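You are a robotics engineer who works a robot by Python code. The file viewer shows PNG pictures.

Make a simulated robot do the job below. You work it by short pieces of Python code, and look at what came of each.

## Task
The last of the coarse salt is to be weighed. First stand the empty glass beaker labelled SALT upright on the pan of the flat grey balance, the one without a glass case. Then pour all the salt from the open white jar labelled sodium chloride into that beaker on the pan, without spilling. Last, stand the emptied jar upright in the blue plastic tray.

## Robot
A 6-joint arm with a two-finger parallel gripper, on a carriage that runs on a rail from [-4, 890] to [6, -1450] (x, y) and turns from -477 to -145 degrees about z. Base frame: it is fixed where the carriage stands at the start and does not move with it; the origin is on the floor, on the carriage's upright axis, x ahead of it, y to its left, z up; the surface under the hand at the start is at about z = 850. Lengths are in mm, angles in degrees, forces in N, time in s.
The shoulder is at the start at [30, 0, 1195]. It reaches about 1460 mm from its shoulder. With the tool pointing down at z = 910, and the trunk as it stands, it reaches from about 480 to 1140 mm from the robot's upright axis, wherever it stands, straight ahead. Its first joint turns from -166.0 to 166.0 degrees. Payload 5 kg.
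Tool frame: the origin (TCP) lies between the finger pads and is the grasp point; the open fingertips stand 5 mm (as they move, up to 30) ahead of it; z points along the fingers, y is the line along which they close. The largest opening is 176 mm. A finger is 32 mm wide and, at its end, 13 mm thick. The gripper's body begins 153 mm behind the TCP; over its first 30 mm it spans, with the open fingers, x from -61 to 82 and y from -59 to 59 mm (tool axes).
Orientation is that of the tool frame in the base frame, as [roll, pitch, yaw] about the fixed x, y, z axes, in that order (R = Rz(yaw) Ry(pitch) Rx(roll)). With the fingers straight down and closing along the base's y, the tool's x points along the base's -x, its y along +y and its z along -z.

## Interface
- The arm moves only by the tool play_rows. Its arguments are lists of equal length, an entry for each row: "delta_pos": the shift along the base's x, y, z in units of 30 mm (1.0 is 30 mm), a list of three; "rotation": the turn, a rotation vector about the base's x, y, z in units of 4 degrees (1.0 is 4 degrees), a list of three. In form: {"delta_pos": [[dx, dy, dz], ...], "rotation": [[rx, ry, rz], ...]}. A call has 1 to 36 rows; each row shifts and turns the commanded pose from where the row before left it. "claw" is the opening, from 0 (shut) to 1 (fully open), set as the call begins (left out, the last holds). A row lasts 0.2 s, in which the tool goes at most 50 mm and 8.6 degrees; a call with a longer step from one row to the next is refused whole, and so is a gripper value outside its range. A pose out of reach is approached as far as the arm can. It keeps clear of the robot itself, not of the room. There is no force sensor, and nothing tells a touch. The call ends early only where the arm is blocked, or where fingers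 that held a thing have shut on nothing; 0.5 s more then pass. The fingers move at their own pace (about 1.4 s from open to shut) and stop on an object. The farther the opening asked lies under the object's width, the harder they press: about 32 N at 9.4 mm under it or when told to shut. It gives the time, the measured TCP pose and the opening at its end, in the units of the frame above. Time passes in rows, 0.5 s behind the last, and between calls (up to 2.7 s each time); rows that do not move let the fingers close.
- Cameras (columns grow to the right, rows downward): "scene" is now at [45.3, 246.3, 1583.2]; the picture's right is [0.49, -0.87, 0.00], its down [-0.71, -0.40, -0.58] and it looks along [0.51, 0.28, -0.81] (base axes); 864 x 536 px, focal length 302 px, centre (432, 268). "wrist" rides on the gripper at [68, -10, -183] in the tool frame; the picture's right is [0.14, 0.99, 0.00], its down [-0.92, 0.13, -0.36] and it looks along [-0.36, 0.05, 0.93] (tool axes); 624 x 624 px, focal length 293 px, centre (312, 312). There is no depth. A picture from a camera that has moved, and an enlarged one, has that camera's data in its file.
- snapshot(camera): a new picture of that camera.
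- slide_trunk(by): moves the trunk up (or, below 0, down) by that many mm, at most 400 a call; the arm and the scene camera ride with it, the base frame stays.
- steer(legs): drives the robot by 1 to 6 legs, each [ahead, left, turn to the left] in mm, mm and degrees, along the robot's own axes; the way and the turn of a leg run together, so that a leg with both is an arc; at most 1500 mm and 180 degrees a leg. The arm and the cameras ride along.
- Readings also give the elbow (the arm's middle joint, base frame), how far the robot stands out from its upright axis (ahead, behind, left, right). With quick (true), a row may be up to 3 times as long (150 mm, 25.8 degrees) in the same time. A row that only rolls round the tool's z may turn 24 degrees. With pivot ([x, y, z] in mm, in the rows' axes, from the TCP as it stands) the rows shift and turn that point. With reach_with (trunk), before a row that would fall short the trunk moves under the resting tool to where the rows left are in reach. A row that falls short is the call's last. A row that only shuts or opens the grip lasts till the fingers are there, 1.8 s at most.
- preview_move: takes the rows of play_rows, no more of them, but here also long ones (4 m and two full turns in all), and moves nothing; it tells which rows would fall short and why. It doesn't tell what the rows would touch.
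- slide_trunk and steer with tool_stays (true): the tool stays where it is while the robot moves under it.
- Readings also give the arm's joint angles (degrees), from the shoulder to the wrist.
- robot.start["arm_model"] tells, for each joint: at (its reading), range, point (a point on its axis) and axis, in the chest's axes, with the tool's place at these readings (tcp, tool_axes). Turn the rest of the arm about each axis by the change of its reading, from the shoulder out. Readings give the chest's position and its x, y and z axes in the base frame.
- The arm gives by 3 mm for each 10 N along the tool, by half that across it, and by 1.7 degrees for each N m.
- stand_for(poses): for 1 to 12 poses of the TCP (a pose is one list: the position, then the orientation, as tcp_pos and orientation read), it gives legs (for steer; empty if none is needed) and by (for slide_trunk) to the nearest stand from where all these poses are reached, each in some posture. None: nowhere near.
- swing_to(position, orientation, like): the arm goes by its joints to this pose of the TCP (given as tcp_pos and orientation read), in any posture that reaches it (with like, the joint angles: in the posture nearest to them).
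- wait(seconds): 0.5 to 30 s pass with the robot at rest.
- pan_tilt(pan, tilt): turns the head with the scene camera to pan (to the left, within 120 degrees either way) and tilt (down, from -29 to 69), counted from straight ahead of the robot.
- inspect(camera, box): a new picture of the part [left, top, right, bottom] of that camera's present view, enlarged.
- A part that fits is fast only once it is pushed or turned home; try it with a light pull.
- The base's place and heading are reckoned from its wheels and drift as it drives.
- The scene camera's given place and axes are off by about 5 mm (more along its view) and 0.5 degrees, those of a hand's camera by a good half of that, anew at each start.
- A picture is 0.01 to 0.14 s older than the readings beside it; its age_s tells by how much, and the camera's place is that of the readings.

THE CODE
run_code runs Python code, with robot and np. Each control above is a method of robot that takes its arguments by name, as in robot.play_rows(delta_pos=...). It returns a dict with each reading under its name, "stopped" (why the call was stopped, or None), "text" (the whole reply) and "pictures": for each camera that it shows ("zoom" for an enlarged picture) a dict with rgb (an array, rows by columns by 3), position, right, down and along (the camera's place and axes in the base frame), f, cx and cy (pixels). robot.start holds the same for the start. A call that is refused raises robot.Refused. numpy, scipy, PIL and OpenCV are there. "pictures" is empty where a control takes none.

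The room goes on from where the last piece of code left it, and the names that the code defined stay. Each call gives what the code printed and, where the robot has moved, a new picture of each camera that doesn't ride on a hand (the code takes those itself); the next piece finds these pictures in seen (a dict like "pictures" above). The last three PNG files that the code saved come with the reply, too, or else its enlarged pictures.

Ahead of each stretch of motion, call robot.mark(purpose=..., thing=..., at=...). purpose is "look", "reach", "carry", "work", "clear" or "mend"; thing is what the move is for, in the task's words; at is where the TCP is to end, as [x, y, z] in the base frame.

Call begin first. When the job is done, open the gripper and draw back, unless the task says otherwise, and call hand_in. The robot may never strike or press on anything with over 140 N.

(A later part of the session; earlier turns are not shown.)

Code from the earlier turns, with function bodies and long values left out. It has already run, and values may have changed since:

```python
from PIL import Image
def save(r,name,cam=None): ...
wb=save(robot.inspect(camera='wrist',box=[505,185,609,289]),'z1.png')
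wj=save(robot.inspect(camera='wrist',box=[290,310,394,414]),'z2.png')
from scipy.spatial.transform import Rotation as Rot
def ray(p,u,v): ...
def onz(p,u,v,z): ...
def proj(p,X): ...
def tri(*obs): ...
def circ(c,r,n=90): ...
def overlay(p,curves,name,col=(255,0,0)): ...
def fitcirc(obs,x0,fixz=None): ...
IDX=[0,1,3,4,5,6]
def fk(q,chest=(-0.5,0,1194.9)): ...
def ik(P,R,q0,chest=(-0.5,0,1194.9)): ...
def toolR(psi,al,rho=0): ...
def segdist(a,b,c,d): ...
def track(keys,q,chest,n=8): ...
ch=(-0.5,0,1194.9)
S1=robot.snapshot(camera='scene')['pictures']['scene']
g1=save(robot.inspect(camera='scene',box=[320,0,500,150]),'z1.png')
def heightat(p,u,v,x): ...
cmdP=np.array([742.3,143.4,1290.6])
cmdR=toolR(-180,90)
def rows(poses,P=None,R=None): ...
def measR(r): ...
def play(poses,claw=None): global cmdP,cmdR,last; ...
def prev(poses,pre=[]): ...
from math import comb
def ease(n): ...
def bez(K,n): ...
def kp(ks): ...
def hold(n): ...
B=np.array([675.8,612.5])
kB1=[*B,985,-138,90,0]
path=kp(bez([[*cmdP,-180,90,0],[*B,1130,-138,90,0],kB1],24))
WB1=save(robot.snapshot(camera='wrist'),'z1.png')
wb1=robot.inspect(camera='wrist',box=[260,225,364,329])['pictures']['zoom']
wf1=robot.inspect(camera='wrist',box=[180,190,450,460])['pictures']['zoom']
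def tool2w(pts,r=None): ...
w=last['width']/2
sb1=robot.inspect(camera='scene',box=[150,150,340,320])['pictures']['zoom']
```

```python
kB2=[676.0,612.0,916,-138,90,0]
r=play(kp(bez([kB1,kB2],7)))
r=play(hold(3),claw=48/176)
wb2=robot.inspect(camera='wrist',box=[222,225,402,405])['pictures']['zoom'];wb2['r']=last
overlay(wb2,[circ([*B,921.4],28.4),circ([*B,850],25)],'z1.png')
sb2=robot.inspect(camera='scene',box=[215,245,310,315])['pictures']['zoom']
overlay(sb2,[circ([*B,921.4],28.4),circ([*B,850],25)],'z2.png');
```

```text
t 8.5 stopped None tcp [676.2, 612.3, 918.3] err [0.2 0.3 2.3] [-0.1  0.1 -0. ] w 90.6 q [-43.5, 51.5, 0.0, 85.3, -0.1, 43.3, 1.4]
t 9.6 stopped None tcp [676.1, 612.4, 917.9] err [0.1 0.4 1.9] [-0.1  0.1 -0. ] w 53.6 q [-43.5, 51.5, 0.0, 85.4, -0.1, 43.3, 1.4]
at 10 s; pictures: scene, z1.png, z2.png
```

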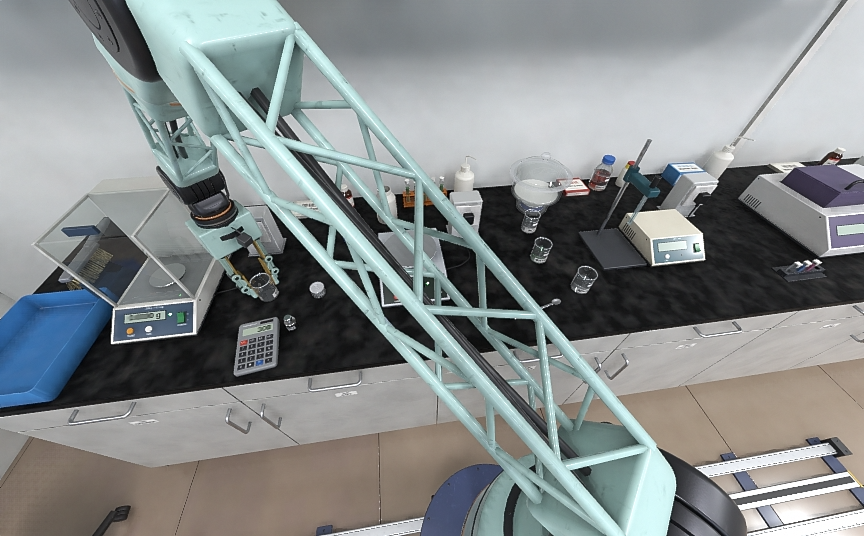

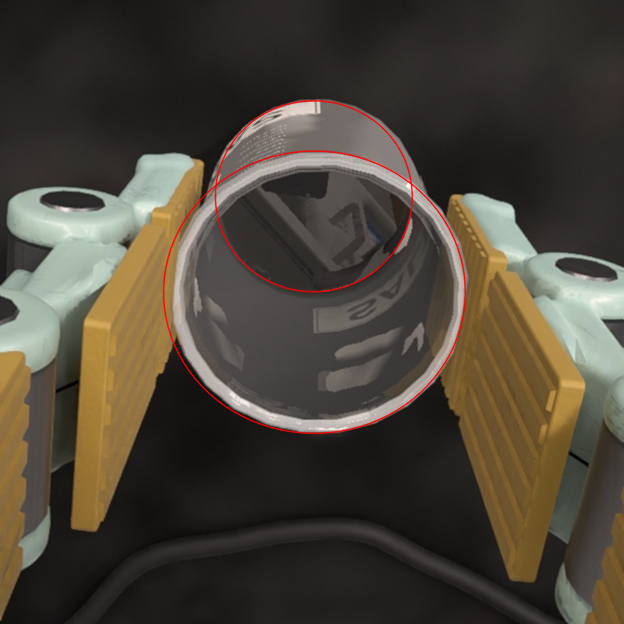

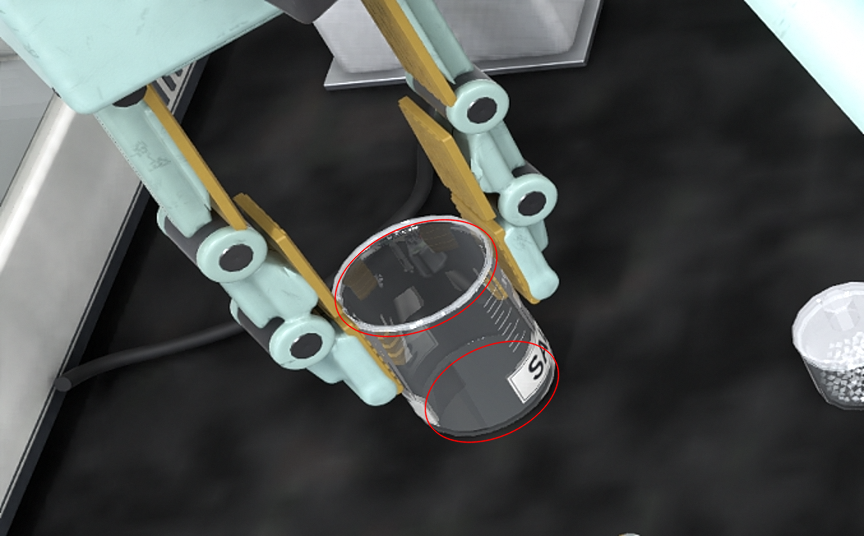

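```python
PAN=np.array([754.2,174.9])
kP1=[*PAN,998,-90,90,0]
path=kp(bez([kB2,[676,612,1090,-138,90,0],[*PAN,1110,-90,90,0],kP1],26))
prev(path)
robot.mark(purpose='carry',thing='empty glass beaker labelled SALT',at=[*PAN,988])
r=play(path)
WP1=robot.inspect(camera='wrist',box=[162,130,462,430])['pictures']['zoom'];WP1['r']=last
overlay(WP1,[circ([*PAN,920.7],84.8),circ(tool2w([0,0,-3.5]),28.4)],'z1.png')
sp1=robot.inspect(camera='scene',box=[360,195,470,310])['pictures']['zoom']
overlay(sp1,[circ([*PAN,920.7],84.8),circ(tool2w([0,0,-3.5]),28.4),circ(tool2w([0,0,67.9]),25)],'z2.png');
```

```text
rows 26 max step 40.4 4.3
every row is in reach
t 11.9 stopped stopped in row 9: the held thing left the tool; the commanded pose is now the measured one tcp [687.3, 547.5, 1016.7] err [-66.9 372.6  18.7] [  0.1   0.2 -40.7] w 47.6 q [-39.7, 43.4, 0.0, 89.2, 0.2, 47.4, -9.6]
at 12 s; pictures: scene, z1.png, z2.png
```

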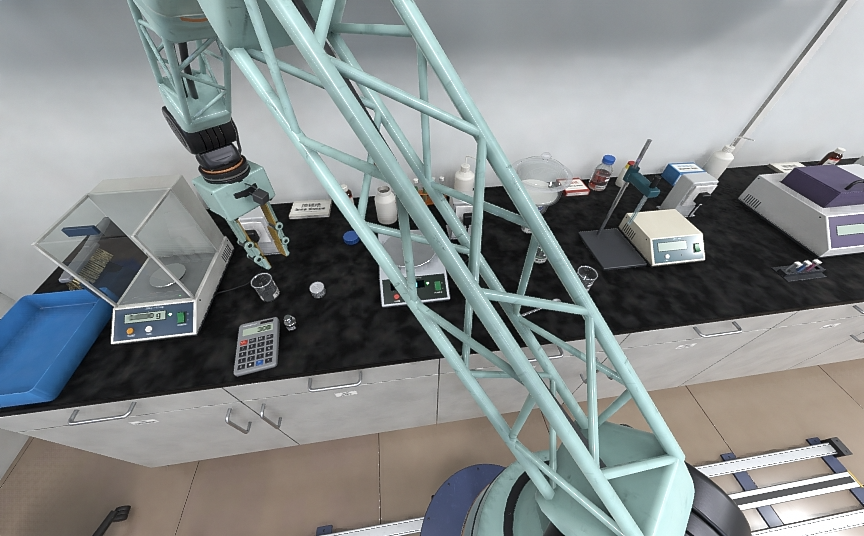

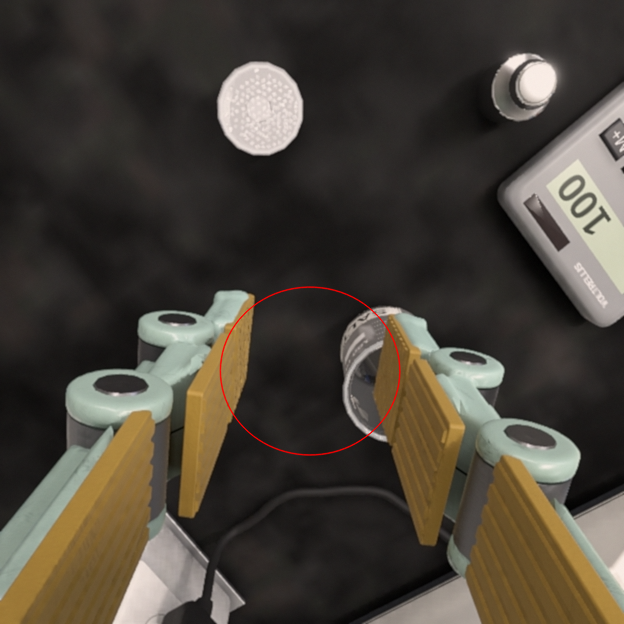

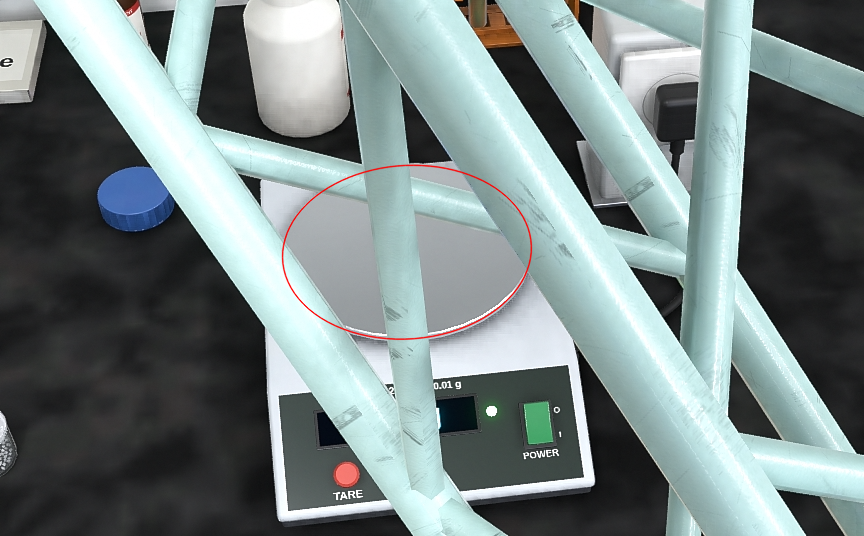

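```python
print(last['text'])
cmdP=np.array(last['tcp_pos']);cmdR=measR(last)
sb3=robot.inspect(camera='scene',box=[215,245,310,315])['pictures']['zoom']
overlay(sb3,[circ([*B,921.4],28.4),circ([*B,850],25)],'z2.png')
wb3=robot.inspect(camera='wrist',box=[295,255,399,359])['pictures']['zoom'];wb3['r']=last
overlay(wb3,[circ([*B,921.4],28.4),circ([*B,850],25)],'z1.png');
```

```text
time_s: 11.9
tcp_pos: [687.3, 547.5, 1016.7]
orientation: [179.8, 0.0, -130.7]
width: 47.6
joint angles: [-39.7, 43.4, 0.0, 89.2, 0.2, 47.4, -9.6]
elbow: [399.3, 304.0, 1636.1]
joints allow a turn about the tool's z of: [180.0, -160.0]
trunk travel left (down, up): [-162.0, 188.0]
robot x, y, heading: [-1.5, -4.5, 0.1]
stands out: [760.0, 247.0, 1121.0, 1680.0]
chest position: [-0.7, -0.2, 1194.8]
chest axes: [[1.0, 0.0001, 0.0002], [-0.0001, 1.0, 0.0002], [-0.0002, -0.0002, 1.0]]
head pan, tilt: [-7.9, 48.0]
stopped in row 9: the held thing left the tool; the commanded pose is now the measured one
at 12 s; pictures: z2.png, z1.png
```

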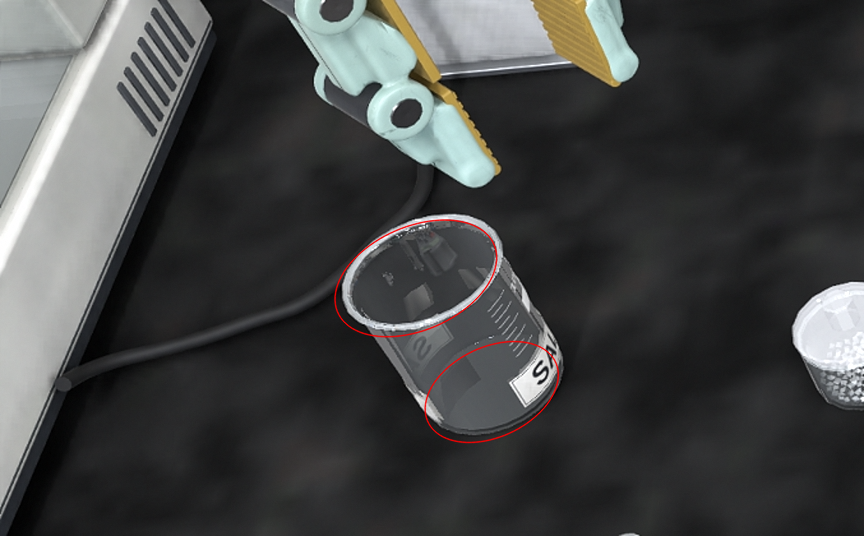

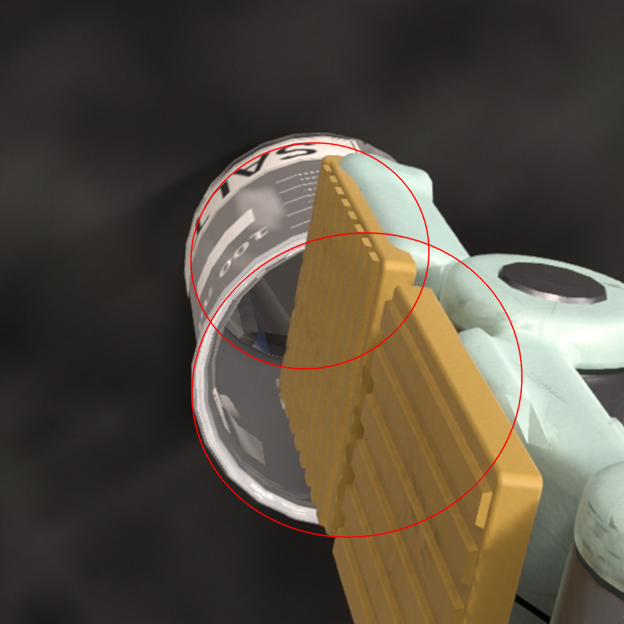

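```python
def toolray(p,u,v,r):
    o,d=ray(p,u,v);R=measR(r);return R.T@(o-np.array(r['tcp_pos'])),R.T@d
def toolpt(p,u,v,ax,val,r=None):
    o,d=toolray(p,u,v,r or p['r']);return o+d*(val-o[ax])/d[ax]
for uv in [(327,158),(385,258),(280,392),(328,532),(397,290),(502,474)]:
    print(uv,toolpt(wb3,*uv,1,23.8+1.3),toolpt(wb3,*uv,0,14),toolpt(wb3,*uv,0,-15))
for L,Rr in [((203,162),(452,196)),((167,210),(490,255)),((110,322),(560,388))]:
    for z in (28,-12,-20,-60):
        a=toolpt(wb2,*L,2,z);b=toolpt(wb2,*Rr,2,z);print(z,a,b,round(b[1]-a[1],1))
g1['r']=robot.start
for uv in [(309,495),(296,420),(295,413),(281,318),(592,478),(598,401),(602,396),(606,310)]:print(uv,toolpt(g1,*uv,0,15))
print(fitcirc([(wb1,[(118,335),(507,335),(313,151),(313,529),(170,215),(452,470)]),(wb,[(485,285),(412,221),(290,345),(355,409)])],[675,612,921,27]))
Image.fromarray(wb2['rgb']).resize((1248,1248),Image.LANCZOS).save('z1.png')
```

```text
(327, 158) [17.6 25.1 17.4] [14.  27.5 31.9] [-15.   46.9 147.3]
(385, 258) [ 19.6  25.1 -25.7] [14.  29.  -7.4] [-15.   49.2  87. ]
(280, 392) [-13.3  25.1  19. ] [ 14.   13.8 -49. ] [-15.   25.8  23.2]
(328, 532) [ -9.7  25.1 -25.8] [ 14.   14.8 -73.9] [-15.   27.4 -15.1]
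(397, 290) [ 19.2  25.1 -33.6] [ 14.   28.7 -17.7] [-15.   48.7  71.2]
(502, 474) [ 21.2  25.1 -76.5] [ 14.   30.3 -60. ] [-15.   51.1   6.3]
28 [ 15.5 -25.5  28. ] [15.7 27.8 28. ] 53.3
-12 [ 25.6 -22.5 -12. ] [ 25.7  20.7 -12. ] 43.2
-20 [ 27.6 -21.9 -20. ] [ 27.7  19.2 -20. ] 41.2
-60 [ 37.6 -18.9 -60. ] [ 37.7  12.1 -60. ] 31.0
28 [  4.  -32.1  28. ] [ 3.8 38.6 28. ] 70.6
-12 [ 16.3 -27.8 -12. ] [ 16.1  29.4 -12. ] 57.2
-20 [ 18.7 -27.  -20. ] [ 18.5  27.5 -20. ] 54.5
-60 [ 30.9 -22.7 -60. ] [ 30.8  18.3 -60. ] 41.1
28 [-23.7 -42.4  28. ] [-25.5  61.   28. ] 103.4
-12 [ -6.2 -36.2 -12. ] [ -7.6  47.5 -12. ] 83.7
-20 [ -2.7 -34.9 -20. ] [ -4.1  44.8 -20. ] 79.8
-60 [ 14.8 -28.7 -60. ] [ 13.8  31.4 -60. ] 60.1
(309, 495) [15.  89.1  1.2]
(296, 420) [ 15.   90.5 -43.3]
(295, 413) [ 15.   90.5 -47.2]
(281, 318) [ 15.   90.8 -97.1]
(592, 478) [ 15.  -88.2   1.5]
(598, 401) [ 15.  -89.2 -44.6]
(602, 396) [ 15.  -91.5 -47.3]
(606, 310) [ 15.  -90.8 -93.4]
(array([676.2, 615.1, 918.4,  28.6]), np.float64(0.7104132242019645))
at 12 s; pictures: z1.png
```

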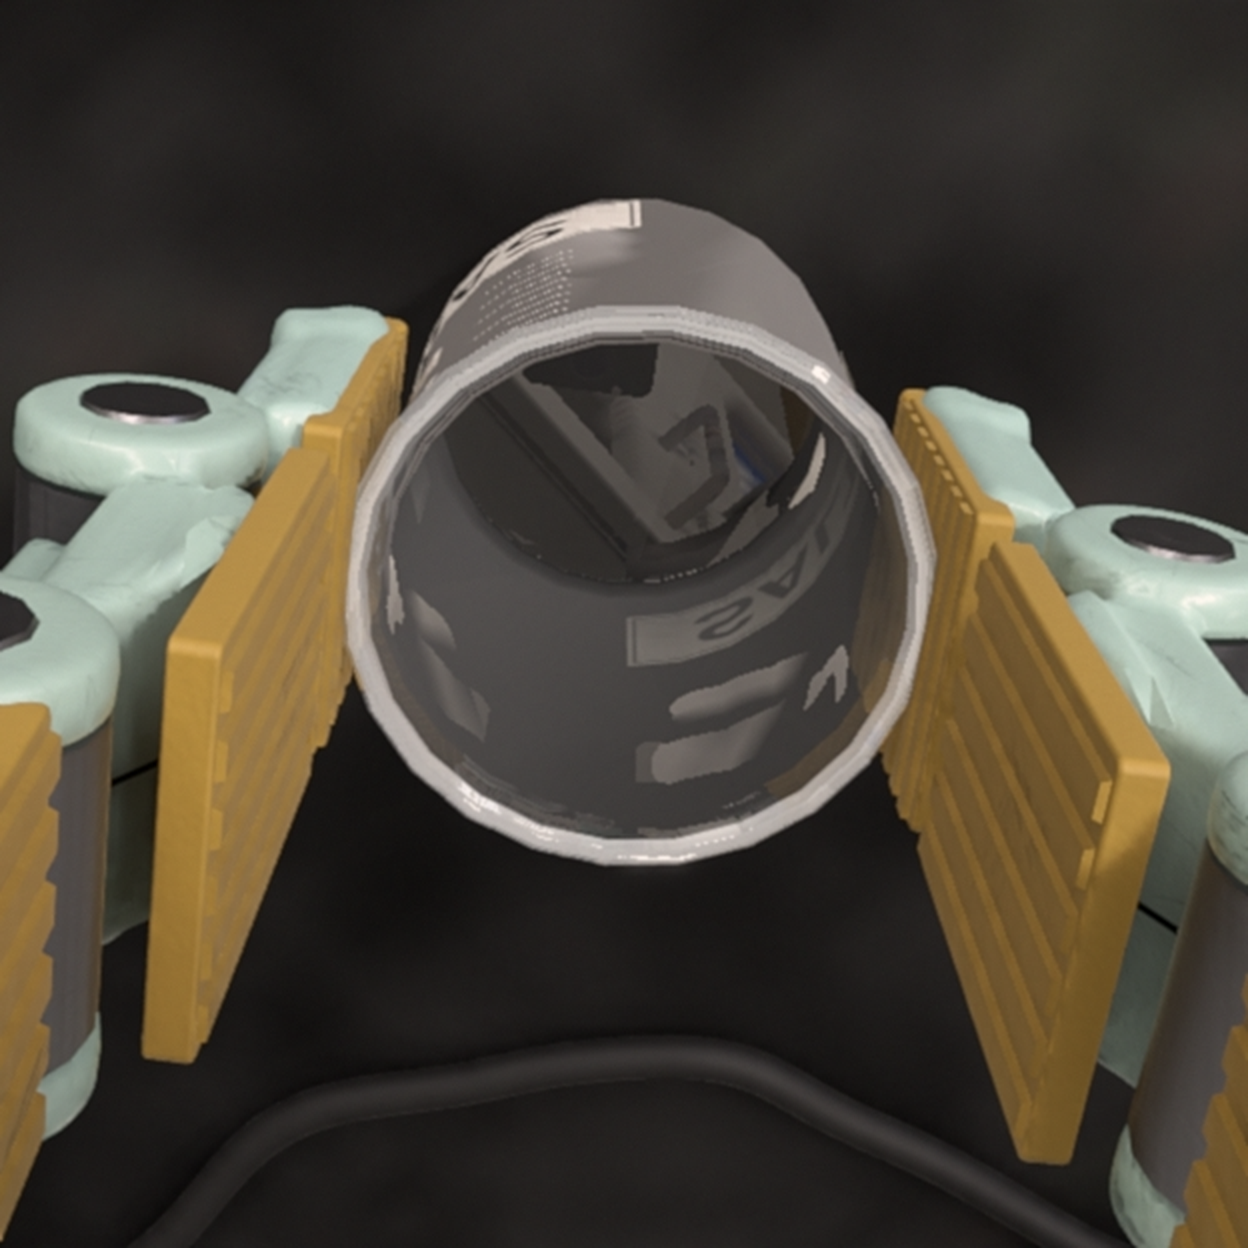

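```python
B=np.array([676.0,610.3])
kB2=[*B,907,-131,90,0]
path=kp(bez([[*cmdP,-130.7,90,0],[*B,1012,-131,90,0],[*B,990,-131,90,0],kB2],13))
robot.mark(purpose='mend',thing='empty glass beaker labelled SALT',at=kB2[:3])
r=play(path,claw=0.5)
wb4=robot.inspect(camera='wrist',box=[222,225,402,405])['pictures']['zoom'];wb4['r']=last
if not r['stopped']:
    r=play(hold(5),claw=0.0)
wb5=robot.inspect(camera='wrist',box=[222,225,402,405])['pictures']['zoom'];wb5['r']=last
Image.fromarray(np.hstack([wb4['rgb'],wb5['rgb']])).save('z1.png')
sb5=robot.inspect(camera='scene',box=[215,245,310,315])['pictures']['zoom']
overlay(sb5,[],'z2.png');print(r['text'])
```

```text
t 14.9 stopped None tcp [675.2, 610.0, 906.7] err [-0.8 -0.3 -0.3] [-0.   0.1  0.2] w 87.7 q [-43.3, 52.1, 0.0, 85.9, 0.2, 42.2, -6.1]
t 16.6 stopped None tcp [675.1, 609.8, 907.0] err [-0.9 -0.5  0. ] [ 0.1  0.2 -0.1] w 52.5 q [-43.3, 52.1, 0.0, 85.9, 0.2, 42.2, -5.6]
time_s: 16.6
tcp_pos: [675.1, 609.8, 907.0]
orientation: [179.8, -0.1, -131.1]
width: 52.5
joint angles: [-43.3, 52.1, 0.0, 85.9, 0.2, 42.2, -5.6]
elbow: [420.0, 369.7, 1557.4]
joints allow a turn about the tool's z of: [170.0, -160.0]
trunk travel left (down, up): [-162.0, 188.0]
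robot x, y, heading: [-1.5, -4.5, 0.1]
stands out: [749.0, 247.0, 1121.0, 1680.0]
chest position: [-0.5, 0.0, 1194.9]
chest axes: [[1.0, 0.0, 0.0], [0.0, 1.0, 0.0], [0.0, 0.0, 1.0]]
head pan, tilt: [-7.9, 48.0]
at 17 s; pictures: scene, z1.png, z2.png
```

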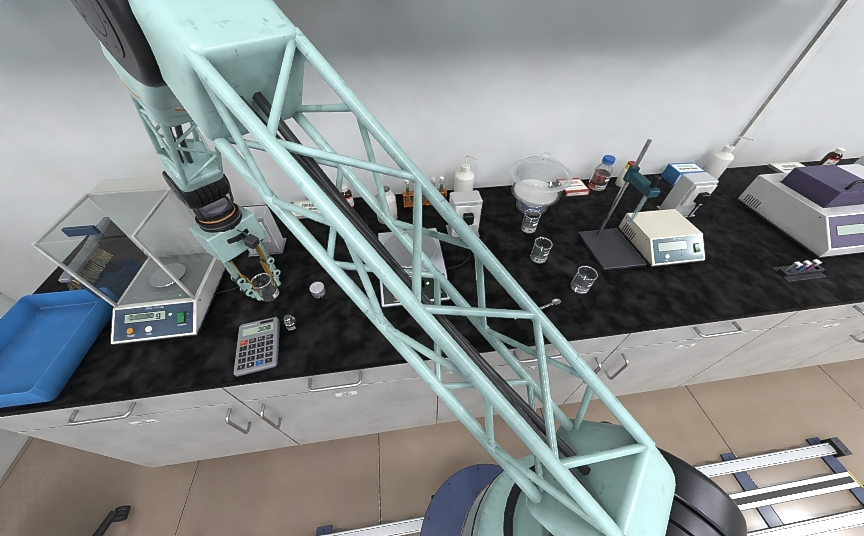

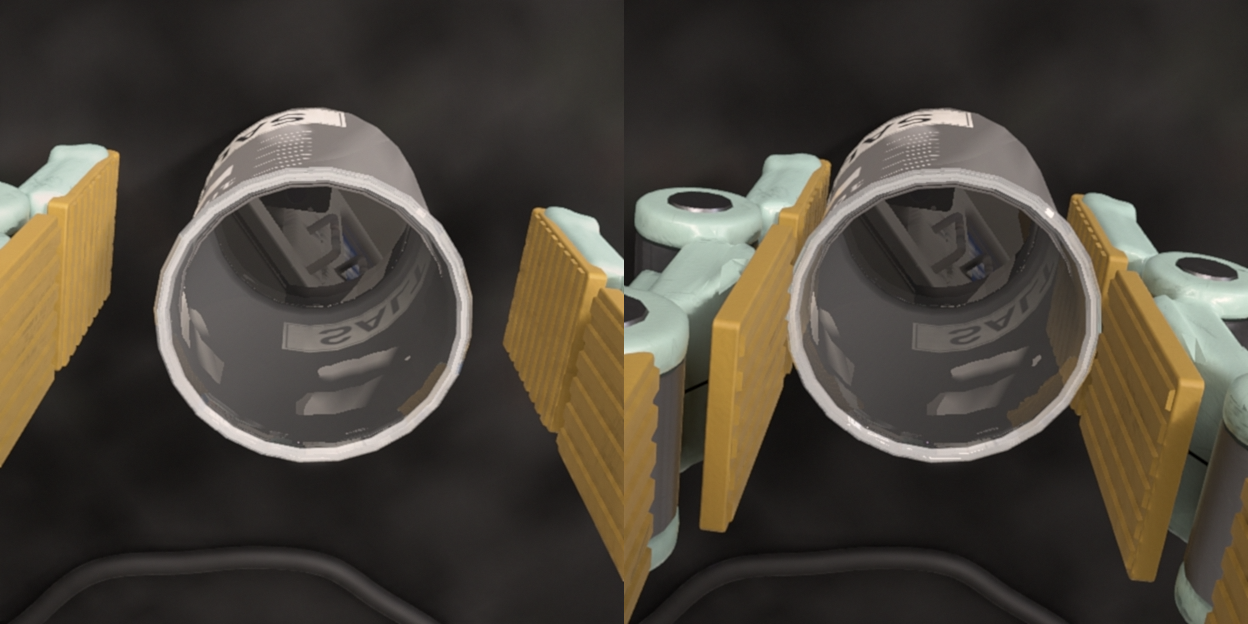

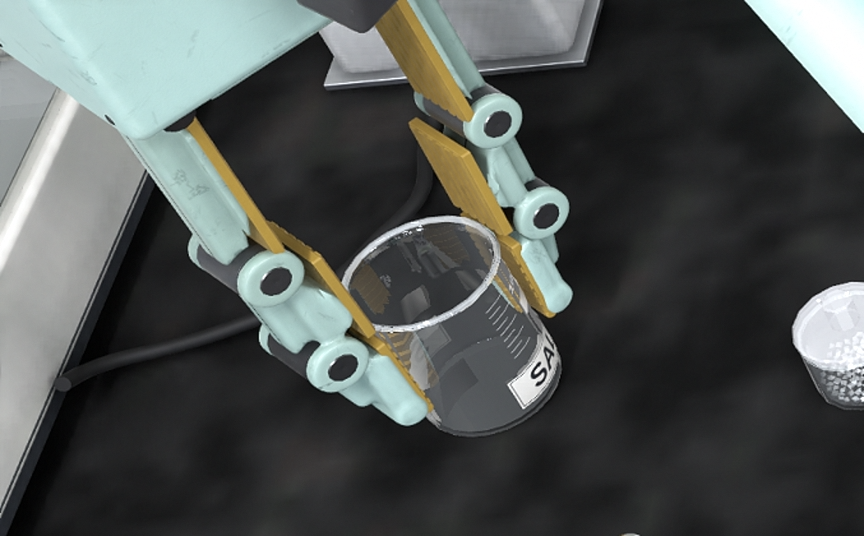

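```python
robot.mark(purpose='carry',thing='empty glass beaker labelled SALT',at=[*PAN,978])
kB3=[*B,927,-131,90,0]
r=play(kp(bez([kB2,kB3],4)))
wb6=robot.inspect(camera='wrist',box=[222,225,402,405])['pictures']['zoom'];wb6['r']=last
Image.fromarray(np.hstack([wb5['rgb'],wb6['rgb']])).save('z1.png')
```

```text
t 17.8 stopped None tcp [674.8, 609.7, 928.4] err [-1.2 -0.6  1.4] [ 0.1  0.2 -0.1] w 52.5 q [-43.3, 50.8, 0.0, 85.6, 0.2, 43.7, -5.6]
at 18 s; pictures: scene, z1.png
```

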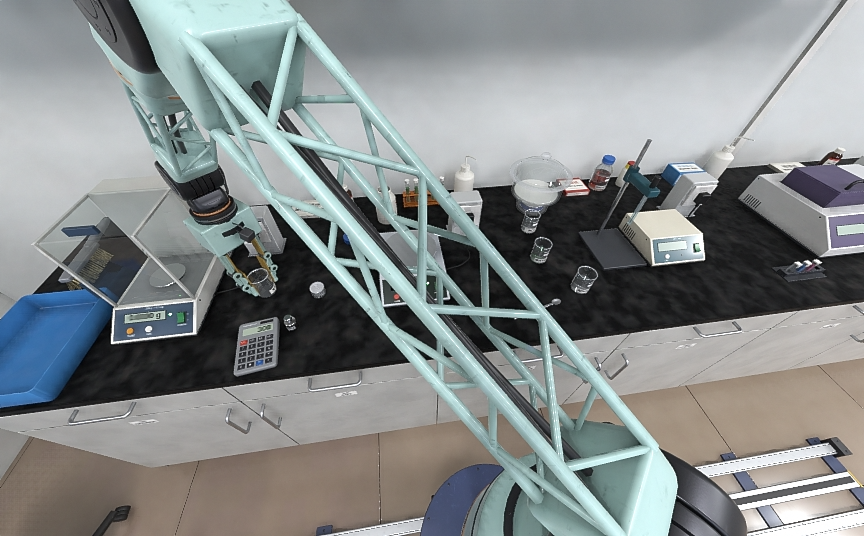

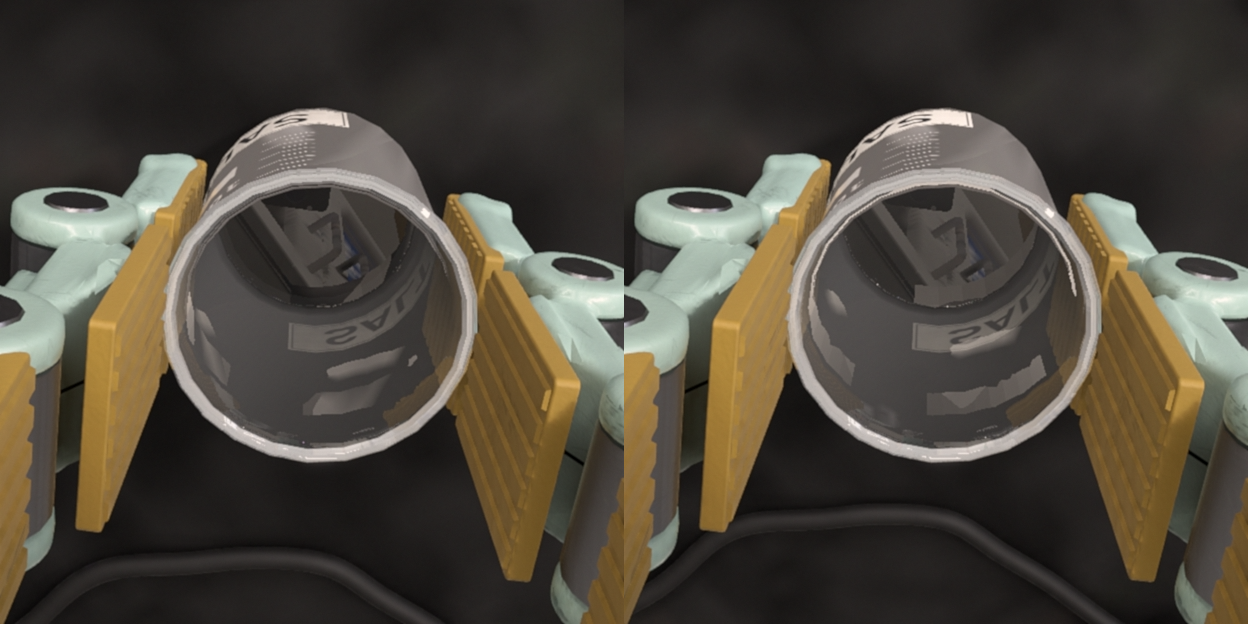

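```python
cmdP=cmdP+np.array([-1.0,-0.5,0.4])
kP1=[*PAN,987,-90,90,0]
path=kp(bez([[*cmdP,-131,90,0],[*B,1050,-131,90,0],[*PAN,1085,-90,90,0],kP1],26))
prev(path)
r=play(path)
WP1=robot.inspect(camera='wrist',box=[162,130,462,430])['pictures']['zoom'];WP1['r']=last
overlay(WP1,[circ([*PAN,920.7],84.8),circ(tool2w([0,0,-13]),28.4)],'z1.png')
sp1=robot.inspect(camera='scene',box=[360,195,470,310])['pictures']['zoom']
overlay(sp1,[circ([*PAN,920.7],84.8),circ(tool2w([0,0,-13]),28.4),circ(tool2w([0,0,57]),25)],'z2.png');
WPf=save(robot.snapshot(camera='wrist'),'z3.png');WPf['r']=last
```

```text
rows 26 max step 40.2 3.7
every row is in reach
t 23.1 stopped None tcp [753.7, 175.3, 987.3] err [-0.5  0.4  0.3] [-0.1 -0.1  0.1] w 52.5 q [-13.7, 38.1, 0.0, 106.5, -0.2, 35.2, -76.3]
at 23 s; pictures: scene, z1.png, z2.png, z3.png
```

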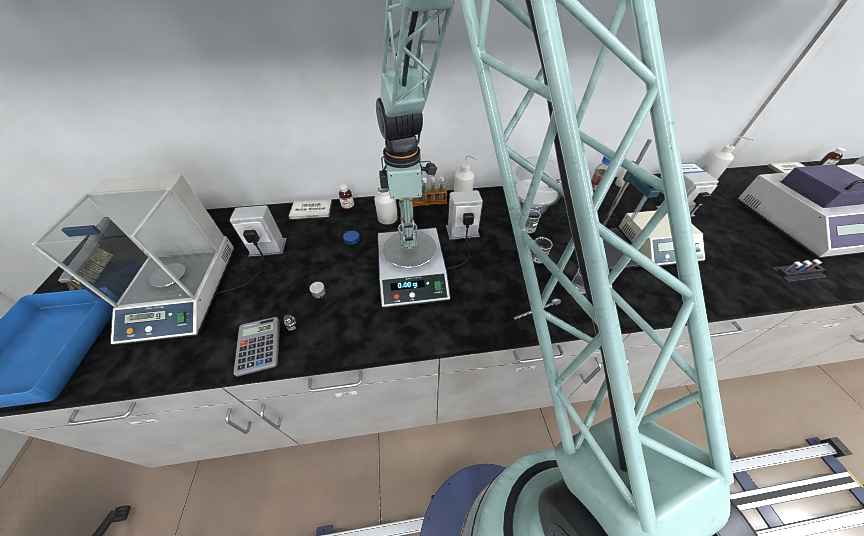

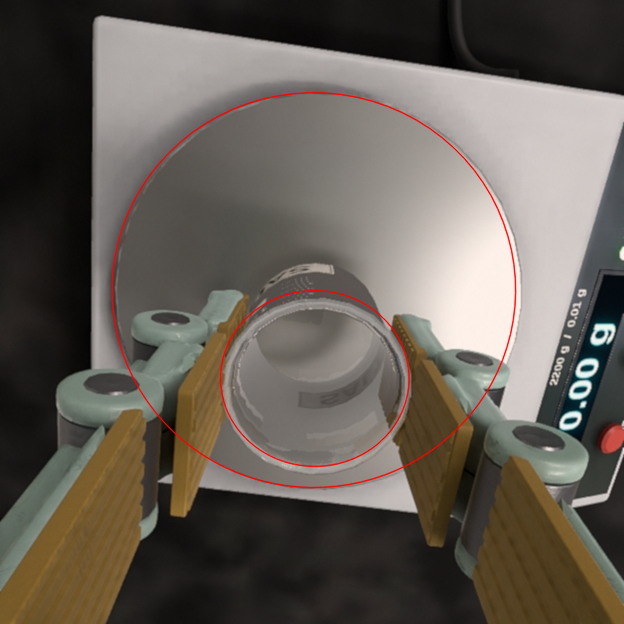

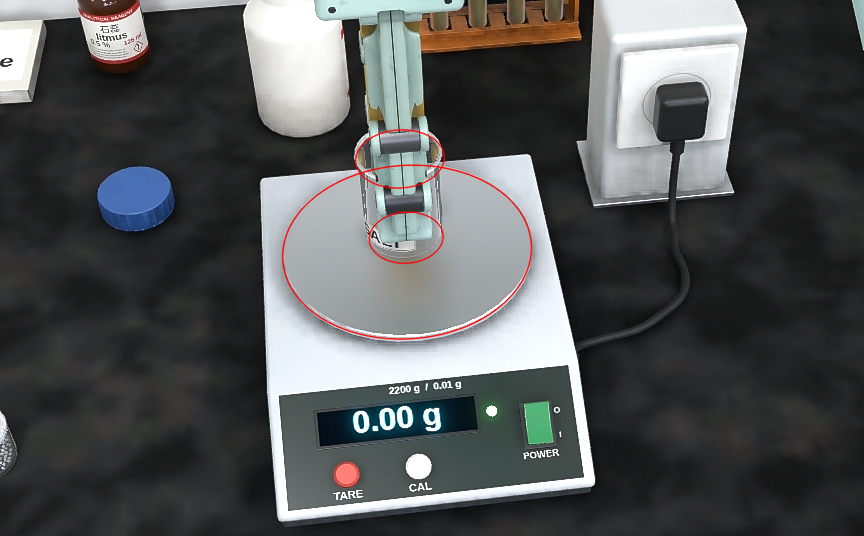

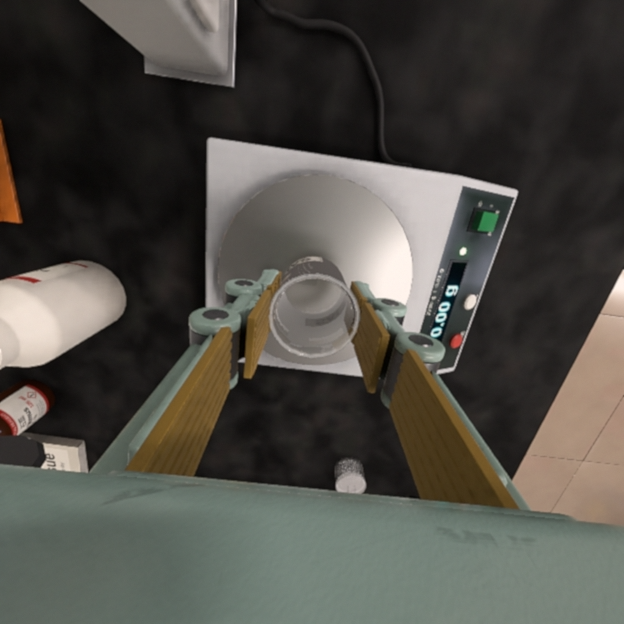

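```python
kP2=[*PAN,977.5,-90,90,0]
r=play(kp(bez([kP1,kP2],4)))
sp2=save(robot.inspect(camera='scene',box=[360,195,470,310]),'z1.png')
```

```text
t 24.1 stopped None tcp [755.4, 176.5, 979.4] err [1.2 1.6 1.9] [-0.2 -0.   0.1] w 52.5 q [-13.7, 38.8, 0.0, 106.6, -0.3, 34.6, -76.1]
at 24 s; pictures: scene, z1.png
```

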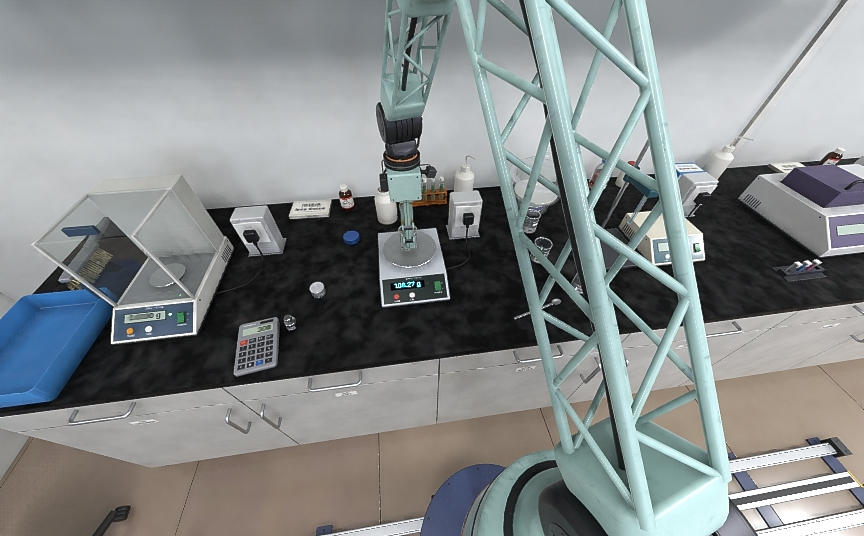

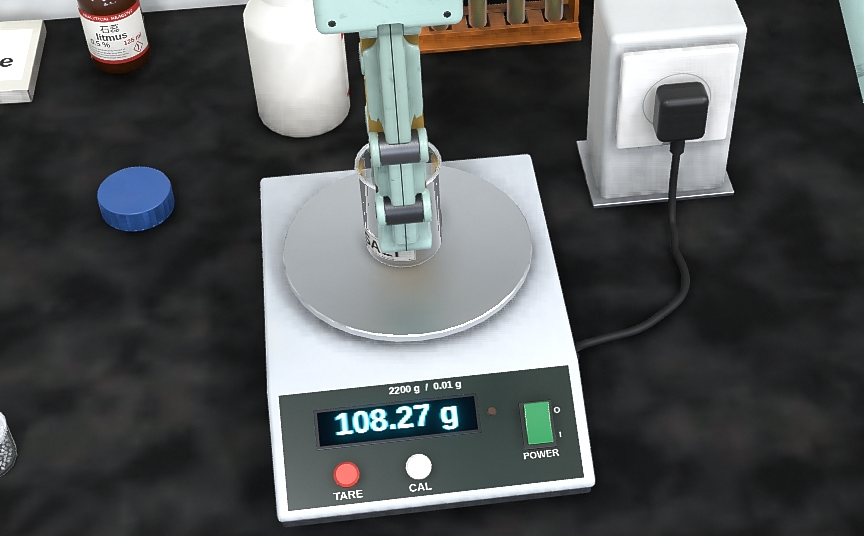

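```python
Bp=np.array(last['tcp_pos'][:2])
robot.mark(purpose='clear',thing='empty glass beaker labelled SALT',at=[*PAN,1045])
kP3=[*PAN,1045,-90,90,0]
r=play(hold(4)+kp(bez([kP2,kP3],6)),claw=0.66)
WP3=robot.inspect(camera='wrist',box=[260,225,364,329])['pictures']['zoom'];WP3['r']=last
overlay(WP3,[circ([*Bp,992],28.4),circ([*Bp,922],25)],'z1.png')
sp3=robot.inspect(camera='scene',box=[360,195,470,310])['pictures']['zoom']
overlay(sp3,[circ([*Bp,992],28.4),circ([*Bp,922],25)],'z2.png')
sp3b=robot.inspect(camera='scene',box=[375,215,440,265])['pictures']['zoom']
wj3=save(robot.inspect(camera='wrist',box=[0,210,180,390]),'z3.png');wj3['r']=last
import os;print(os.listdir('.'))
```

```text
t 27.1 stopped None tcp [756.3, 175.4, 1045.8] err [2.1 0.5 0.8] [-0.1 -0.1  0.1] w 116.4 q [-13.6, 34.4, 0.0, 104.8, -0.2, 40.7, -76.4]
['now.json', '.link', '.new', '.mark', '.shown', 'z3.png', 'z1.png', 'printed.txt', 'pics', 'z2.png']
at 27 s; pictures: scene, z1.png, z2.png, z3.png
```

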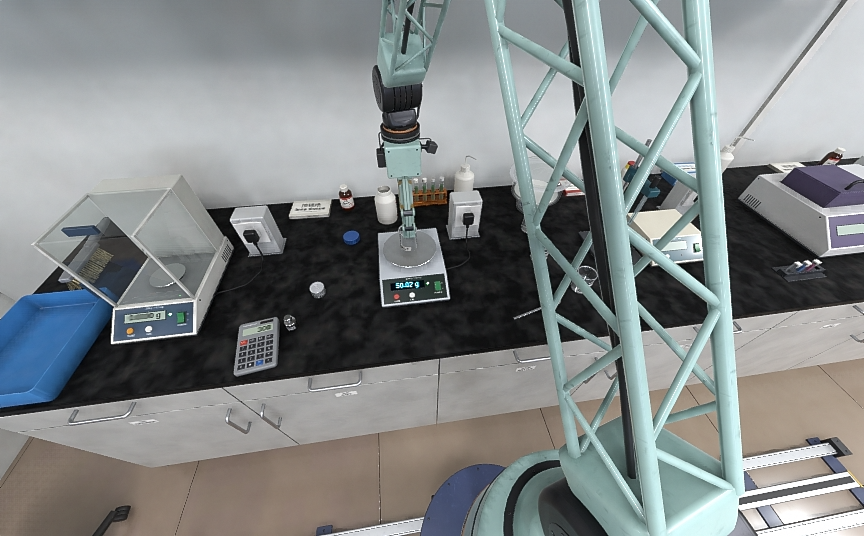

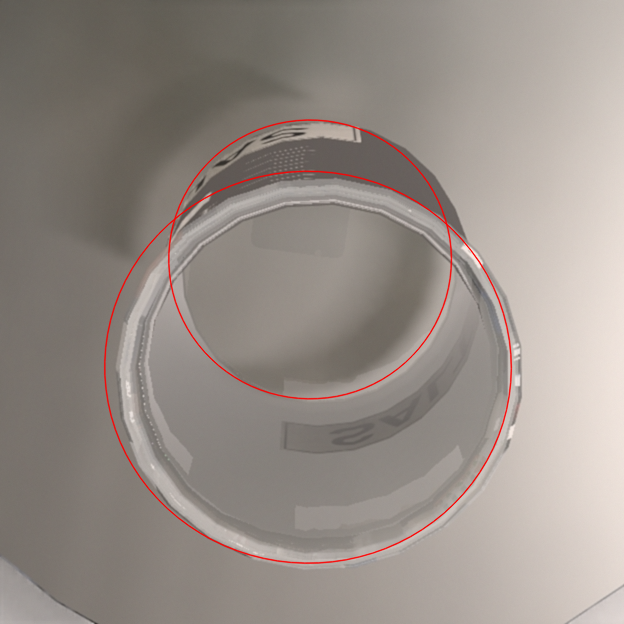

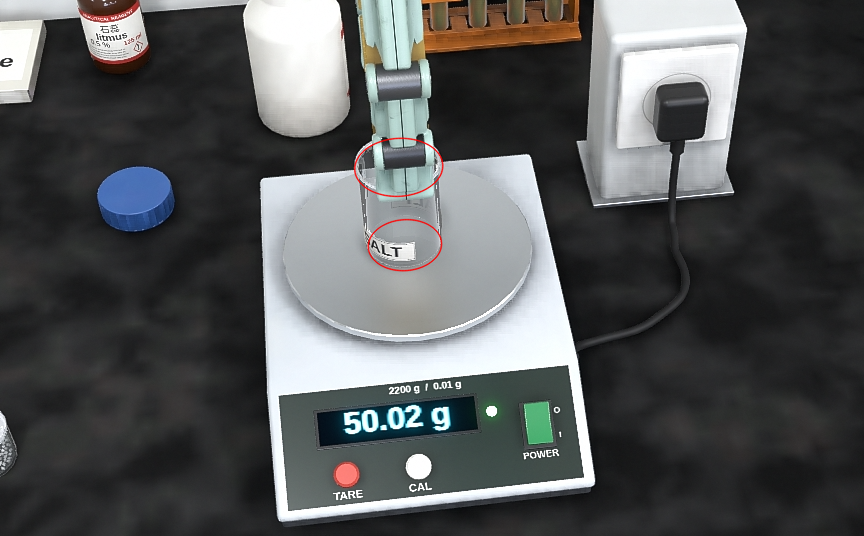

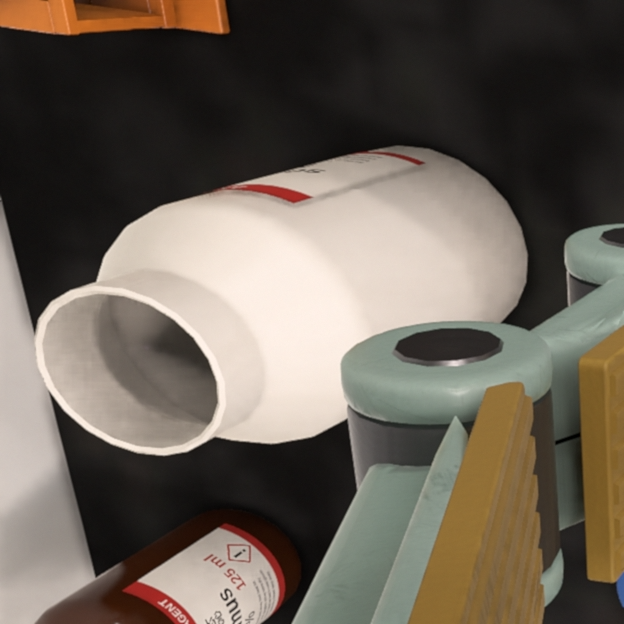

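```python
print(fitcirc([(wj3,[(36,350),(97,282),(225,395),(163,455)]),(wj,[(251,428),(396,425),(323,366),(320,488)])],[1001,243,979,24]))
J=np.array([1002.4,243.5])
def dirz(psi,al): return toolR(psi,al)[:,2]
kJ2=[*(np.array([*J,921])-4*dirz(-45,15)),-45,15,0]
kJ1=[*(np.array(kJ2[:3])-105*dirz(-45,15)),-45,15,0]
kJ0=[*(np.array(kJ2[:3])-190*dirz(-45,15)+[0,0,20]),-45,15,0]
ksJ=bez([kP3,[765,290,1085,-75,65,0],kJ0,kJ1],26)
q=np.array(last['joint angles'])[IDX]
for k in ksJ[1::2]:
    q,e=ik(k[:3],toolR(*k[3:]),q);print(k,q,fk(q)[2][4])
prev(kp(ksJ))
for psi in (-30,-45,-60,-75):
    ks=[kJ2,[1000,246,1000,-45,15,0],[810,210,1030,psi,15,0],[810,210,1030,psi,0,90],[790,200,1050,psi,-7,140],[770,190,1055,psi,-9,170]]
    print(psi,track([kJ1]+ks,q,ch)[-3:])
    prev(kp(ks),kp(ksJ))
for cy,psi in ((700,0),(890,0),(890,-20),(600,20),(500,30)):
    ks=[kJ2,[1000,246,1000,-45,15,0],[810,210,1060,-45,15,0],[535,1150-cy,1020,psi,15,0],[535,1150-cy,925,psi,15,0]]
    print(cy,psi,track([kJ1]+ks,q,ch)[-2:])
    prev(kp(ks),kp(ksJ))
```

```text
(array([1003.3,  244.8,  976.7,   24.4]), np.float64(1.0262562799509531))
[ 754.7  179.9 1046.7  -89.3   88.9    0. ] [-14.4  34.5 104.3  -1.6  41.4 -75. ] [ 754.6  186.3 1379.6]
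[ 757.   194.4 1050.6  -87.3   85.5    0. ] [-16.9  35.  102.8  -6.4  43.5 -71.1] [ 755.7  220.6 1382.6]
[ 762.5  216.7 1054.1  -83.7   79.5    0. ] [-20.9  36.3 100.2 -13.9  47.  -65.6] [ 755.8  276.8 1381.6]
[ 772.9  244.2 1054.1  -78.6   71.1    0. ] [-25.9  38.7  96.9 -23.6  51.8 -59.6] [ 751.6  350.2 1369. ]
[ 789.3  273.4 1048.2  -72.3   60.5    0. ] [-31.2  42.3  93.7 -34.9  56.9 -53.8] [ 739.5  429.5 1338. ]
[ 811.   300.1 1035.9  -65.3   48.9    0. ] [-35.9  46.8  91.3 -47.2  61.6 -48.1] [ 719.7  499.  1286.9]
[ 836.2  320.7 1018.9  -58.6   37.6    0. ] [-39.2  51.5  90.2 -59.5  65.6 -42.4] [ 698.7  545.8 1222.2]
[861.9 333.  999.8 -52.9  28.1   0. ] [-40.9  56.1  89.6 -70.4  69.1 -37. ] [ 684.5  567.2 1156.7]
[885.2 336.6 981.8 -48.7  21.2   0. ] [-41.2  59.8  89.1 -78.7  71.9 -32.8] [ 680.5  569.9 1102.5]
[904.1 333.2 967.1 -46.3  17.2   0. ] [-40.7  62.4  88.6 -84.   73.6 -30.3] [ 684.5  563.3 1065.8]
[917.5 326.5 956.9 -45.3  15.5   0. ] [-39.9  63.9  88.1 -86.8  74.1 -29.1] [ 691.8  554.6 1045.8]
[925.4 320.4 951.1 -45.   15.    0. ] [-39.3  64.6  87.7 -87.8  74.1 -28.7] [ 698.1  547.9 1037.5]
[928.  317.9 949.2 -45.   15.    0. ] [-39.1  64.7  87.6 -88.1  74.  -28.7] [ 700.5  545.4 1035.4]
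rows 26 max step 18.5 6.8
every row is in reach
-30 [array([ -37.4,   58. ,  122. , -112.6,   90. ,   90. ]), array([ -37.6,   59.9,  123.9, -111.9,   98.4,  143.5]), array([ -37.9,   60.5,  126.2, -111. ,  101.5,  176.4])]
rows 6 max step 195.7 91.0
would fall short: row 32 (row 32: joint 6 at its end (1 is at the shoulder); short by 4.0 mm and 3.0 degrees; another posture of the arm reaches the last pose; with reach_with the robot looks for a place from which the rows are in reach)
-45 [array([-39.3,  59.4, 111.1, -95.7,  89.1,  80.6]), array([-39.5,  60.8, 113.3, -96.2,  96.4, 134.1]), array([-39.8,  61. , 115.8, -95.7,  98.7, 166.8])]
rows 6 max step 195.7 91.0
every row is in reach
-60 [array([-39.1,  62. ,  98.9, -81.4,  93. ,  71.2]), array([-39.2,  62.9, 101.5, -83. ,  99.2, 124.4]), array([-39.5,  62.8, 104.4, -82.7, 100.9, 157.1])]
rows 6 max step 195.7 91.0
every row is in reach
-75 [array([-37.4,  65.6,  85.8, -70. , 100.5,  63.3]), array([-37.6,  66.1,  88.9, -72.2, 105.7, 116.1]), array([-37.8,  65.6,  92.3, -72. , 106.8, 148.8])]
rows 6 max step 195.7 91.0
every row is in reach
700 0 [array([ -67.8,   50.1,  140.4, -114.4,   79.2,    9.9]), array([ -67.8,   60.8,  137.2, -115.5,   82.4,   16.8])]
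rows 5 max step 367.2 45.0
every row is in reach
890 0 [array([ -54.7,   57.6,  160.4, -127.2,   98. ,   30.5]), array([ -54.7,   70.6,  155.8, -126. ,  103. ,   37.3])]
rows 5 max step 282.4 45.0
would fall short: row 30, 31 (row 30: joint 3 at its end (1 is at the shoulder); short by 95.0 mm and 16.0 degrees; the last pose is in reach with the trunk moved by 150.0 mm; with reach_with the robot looks for a place from which the rows are in reach)
890 -20 [array([ -61.2,   51.4,  148. , -103.3,   78.7,   19.5]), array([ -61.2,   63. ,  144.4, -104.7,   80.7,   27.5])]
rows 5 max step 282.4 25.0
would fall short: row 30 (row 30: joint 3 at its end (1 is at the shoulder); short by 10.0 mm and 1.0 degrees; another posture of the arm reaches the last pose; with reach_with the robot looks for a place from which the rows are in reach)
600 20 [array([ -65.2,   50.1,  140.5, -136.3,   82.6,    7.6]), array([ -65.2,   60.8,  137.4, -136.7,   88.1,   12.8])]
rows 5 max step 439.1 65.0
every row is in reach
500 30 [array([ -65.1,   49.9,  133.9, -145.4,   78.2,    2.3]), array([ -65.1,   59.9,  131.1, -146. ,   84.1,    6.3])]
rows 5 max step 520.4 75.0
every row is in reach
at 27 s; pictures: scene
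```

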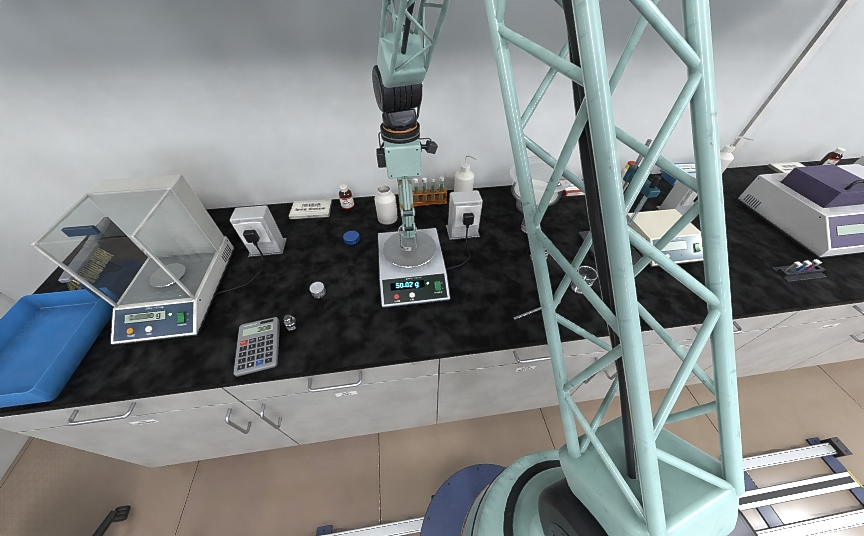

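```python
robot.mark(purpose='reach',thing='open white jar labelled sodium chloride',at=[float(v) for v in kJ2[:3]])
r=play(kp(ksJ))
WJ4=save(robot.snapshot(camera='wrist'),'z1.png');WJ4['r']=last
wj4=robot.inspect(camera='wrist',box=[212,160,412,360])['pictures']['zoom'];wj4['r']=last
jc=[circ([*J,978],24),circ([*J,964],24),circ([*J,944],38),circ([*J,852],38)]
overlay(wj4,jc,'z2.png')
sp4=robot.inspect(camera='scene',box=[300,160,470,310])['pictures']['zoom']
overlay(sp4,[],'z3.png');
```

```text
t 32.5 stopped None tcp [928.2, 317.7, 949.6] err [ 0.2 -0.2  0.4] [ 0.2  0.2 -0.1] w 116.4 q [-39.1, 64.6, 0.0, 87.7, -88.0, 73.8, -28.7]
at 32 s; pictures: scene, z1.png, z2.png, z3.png
```

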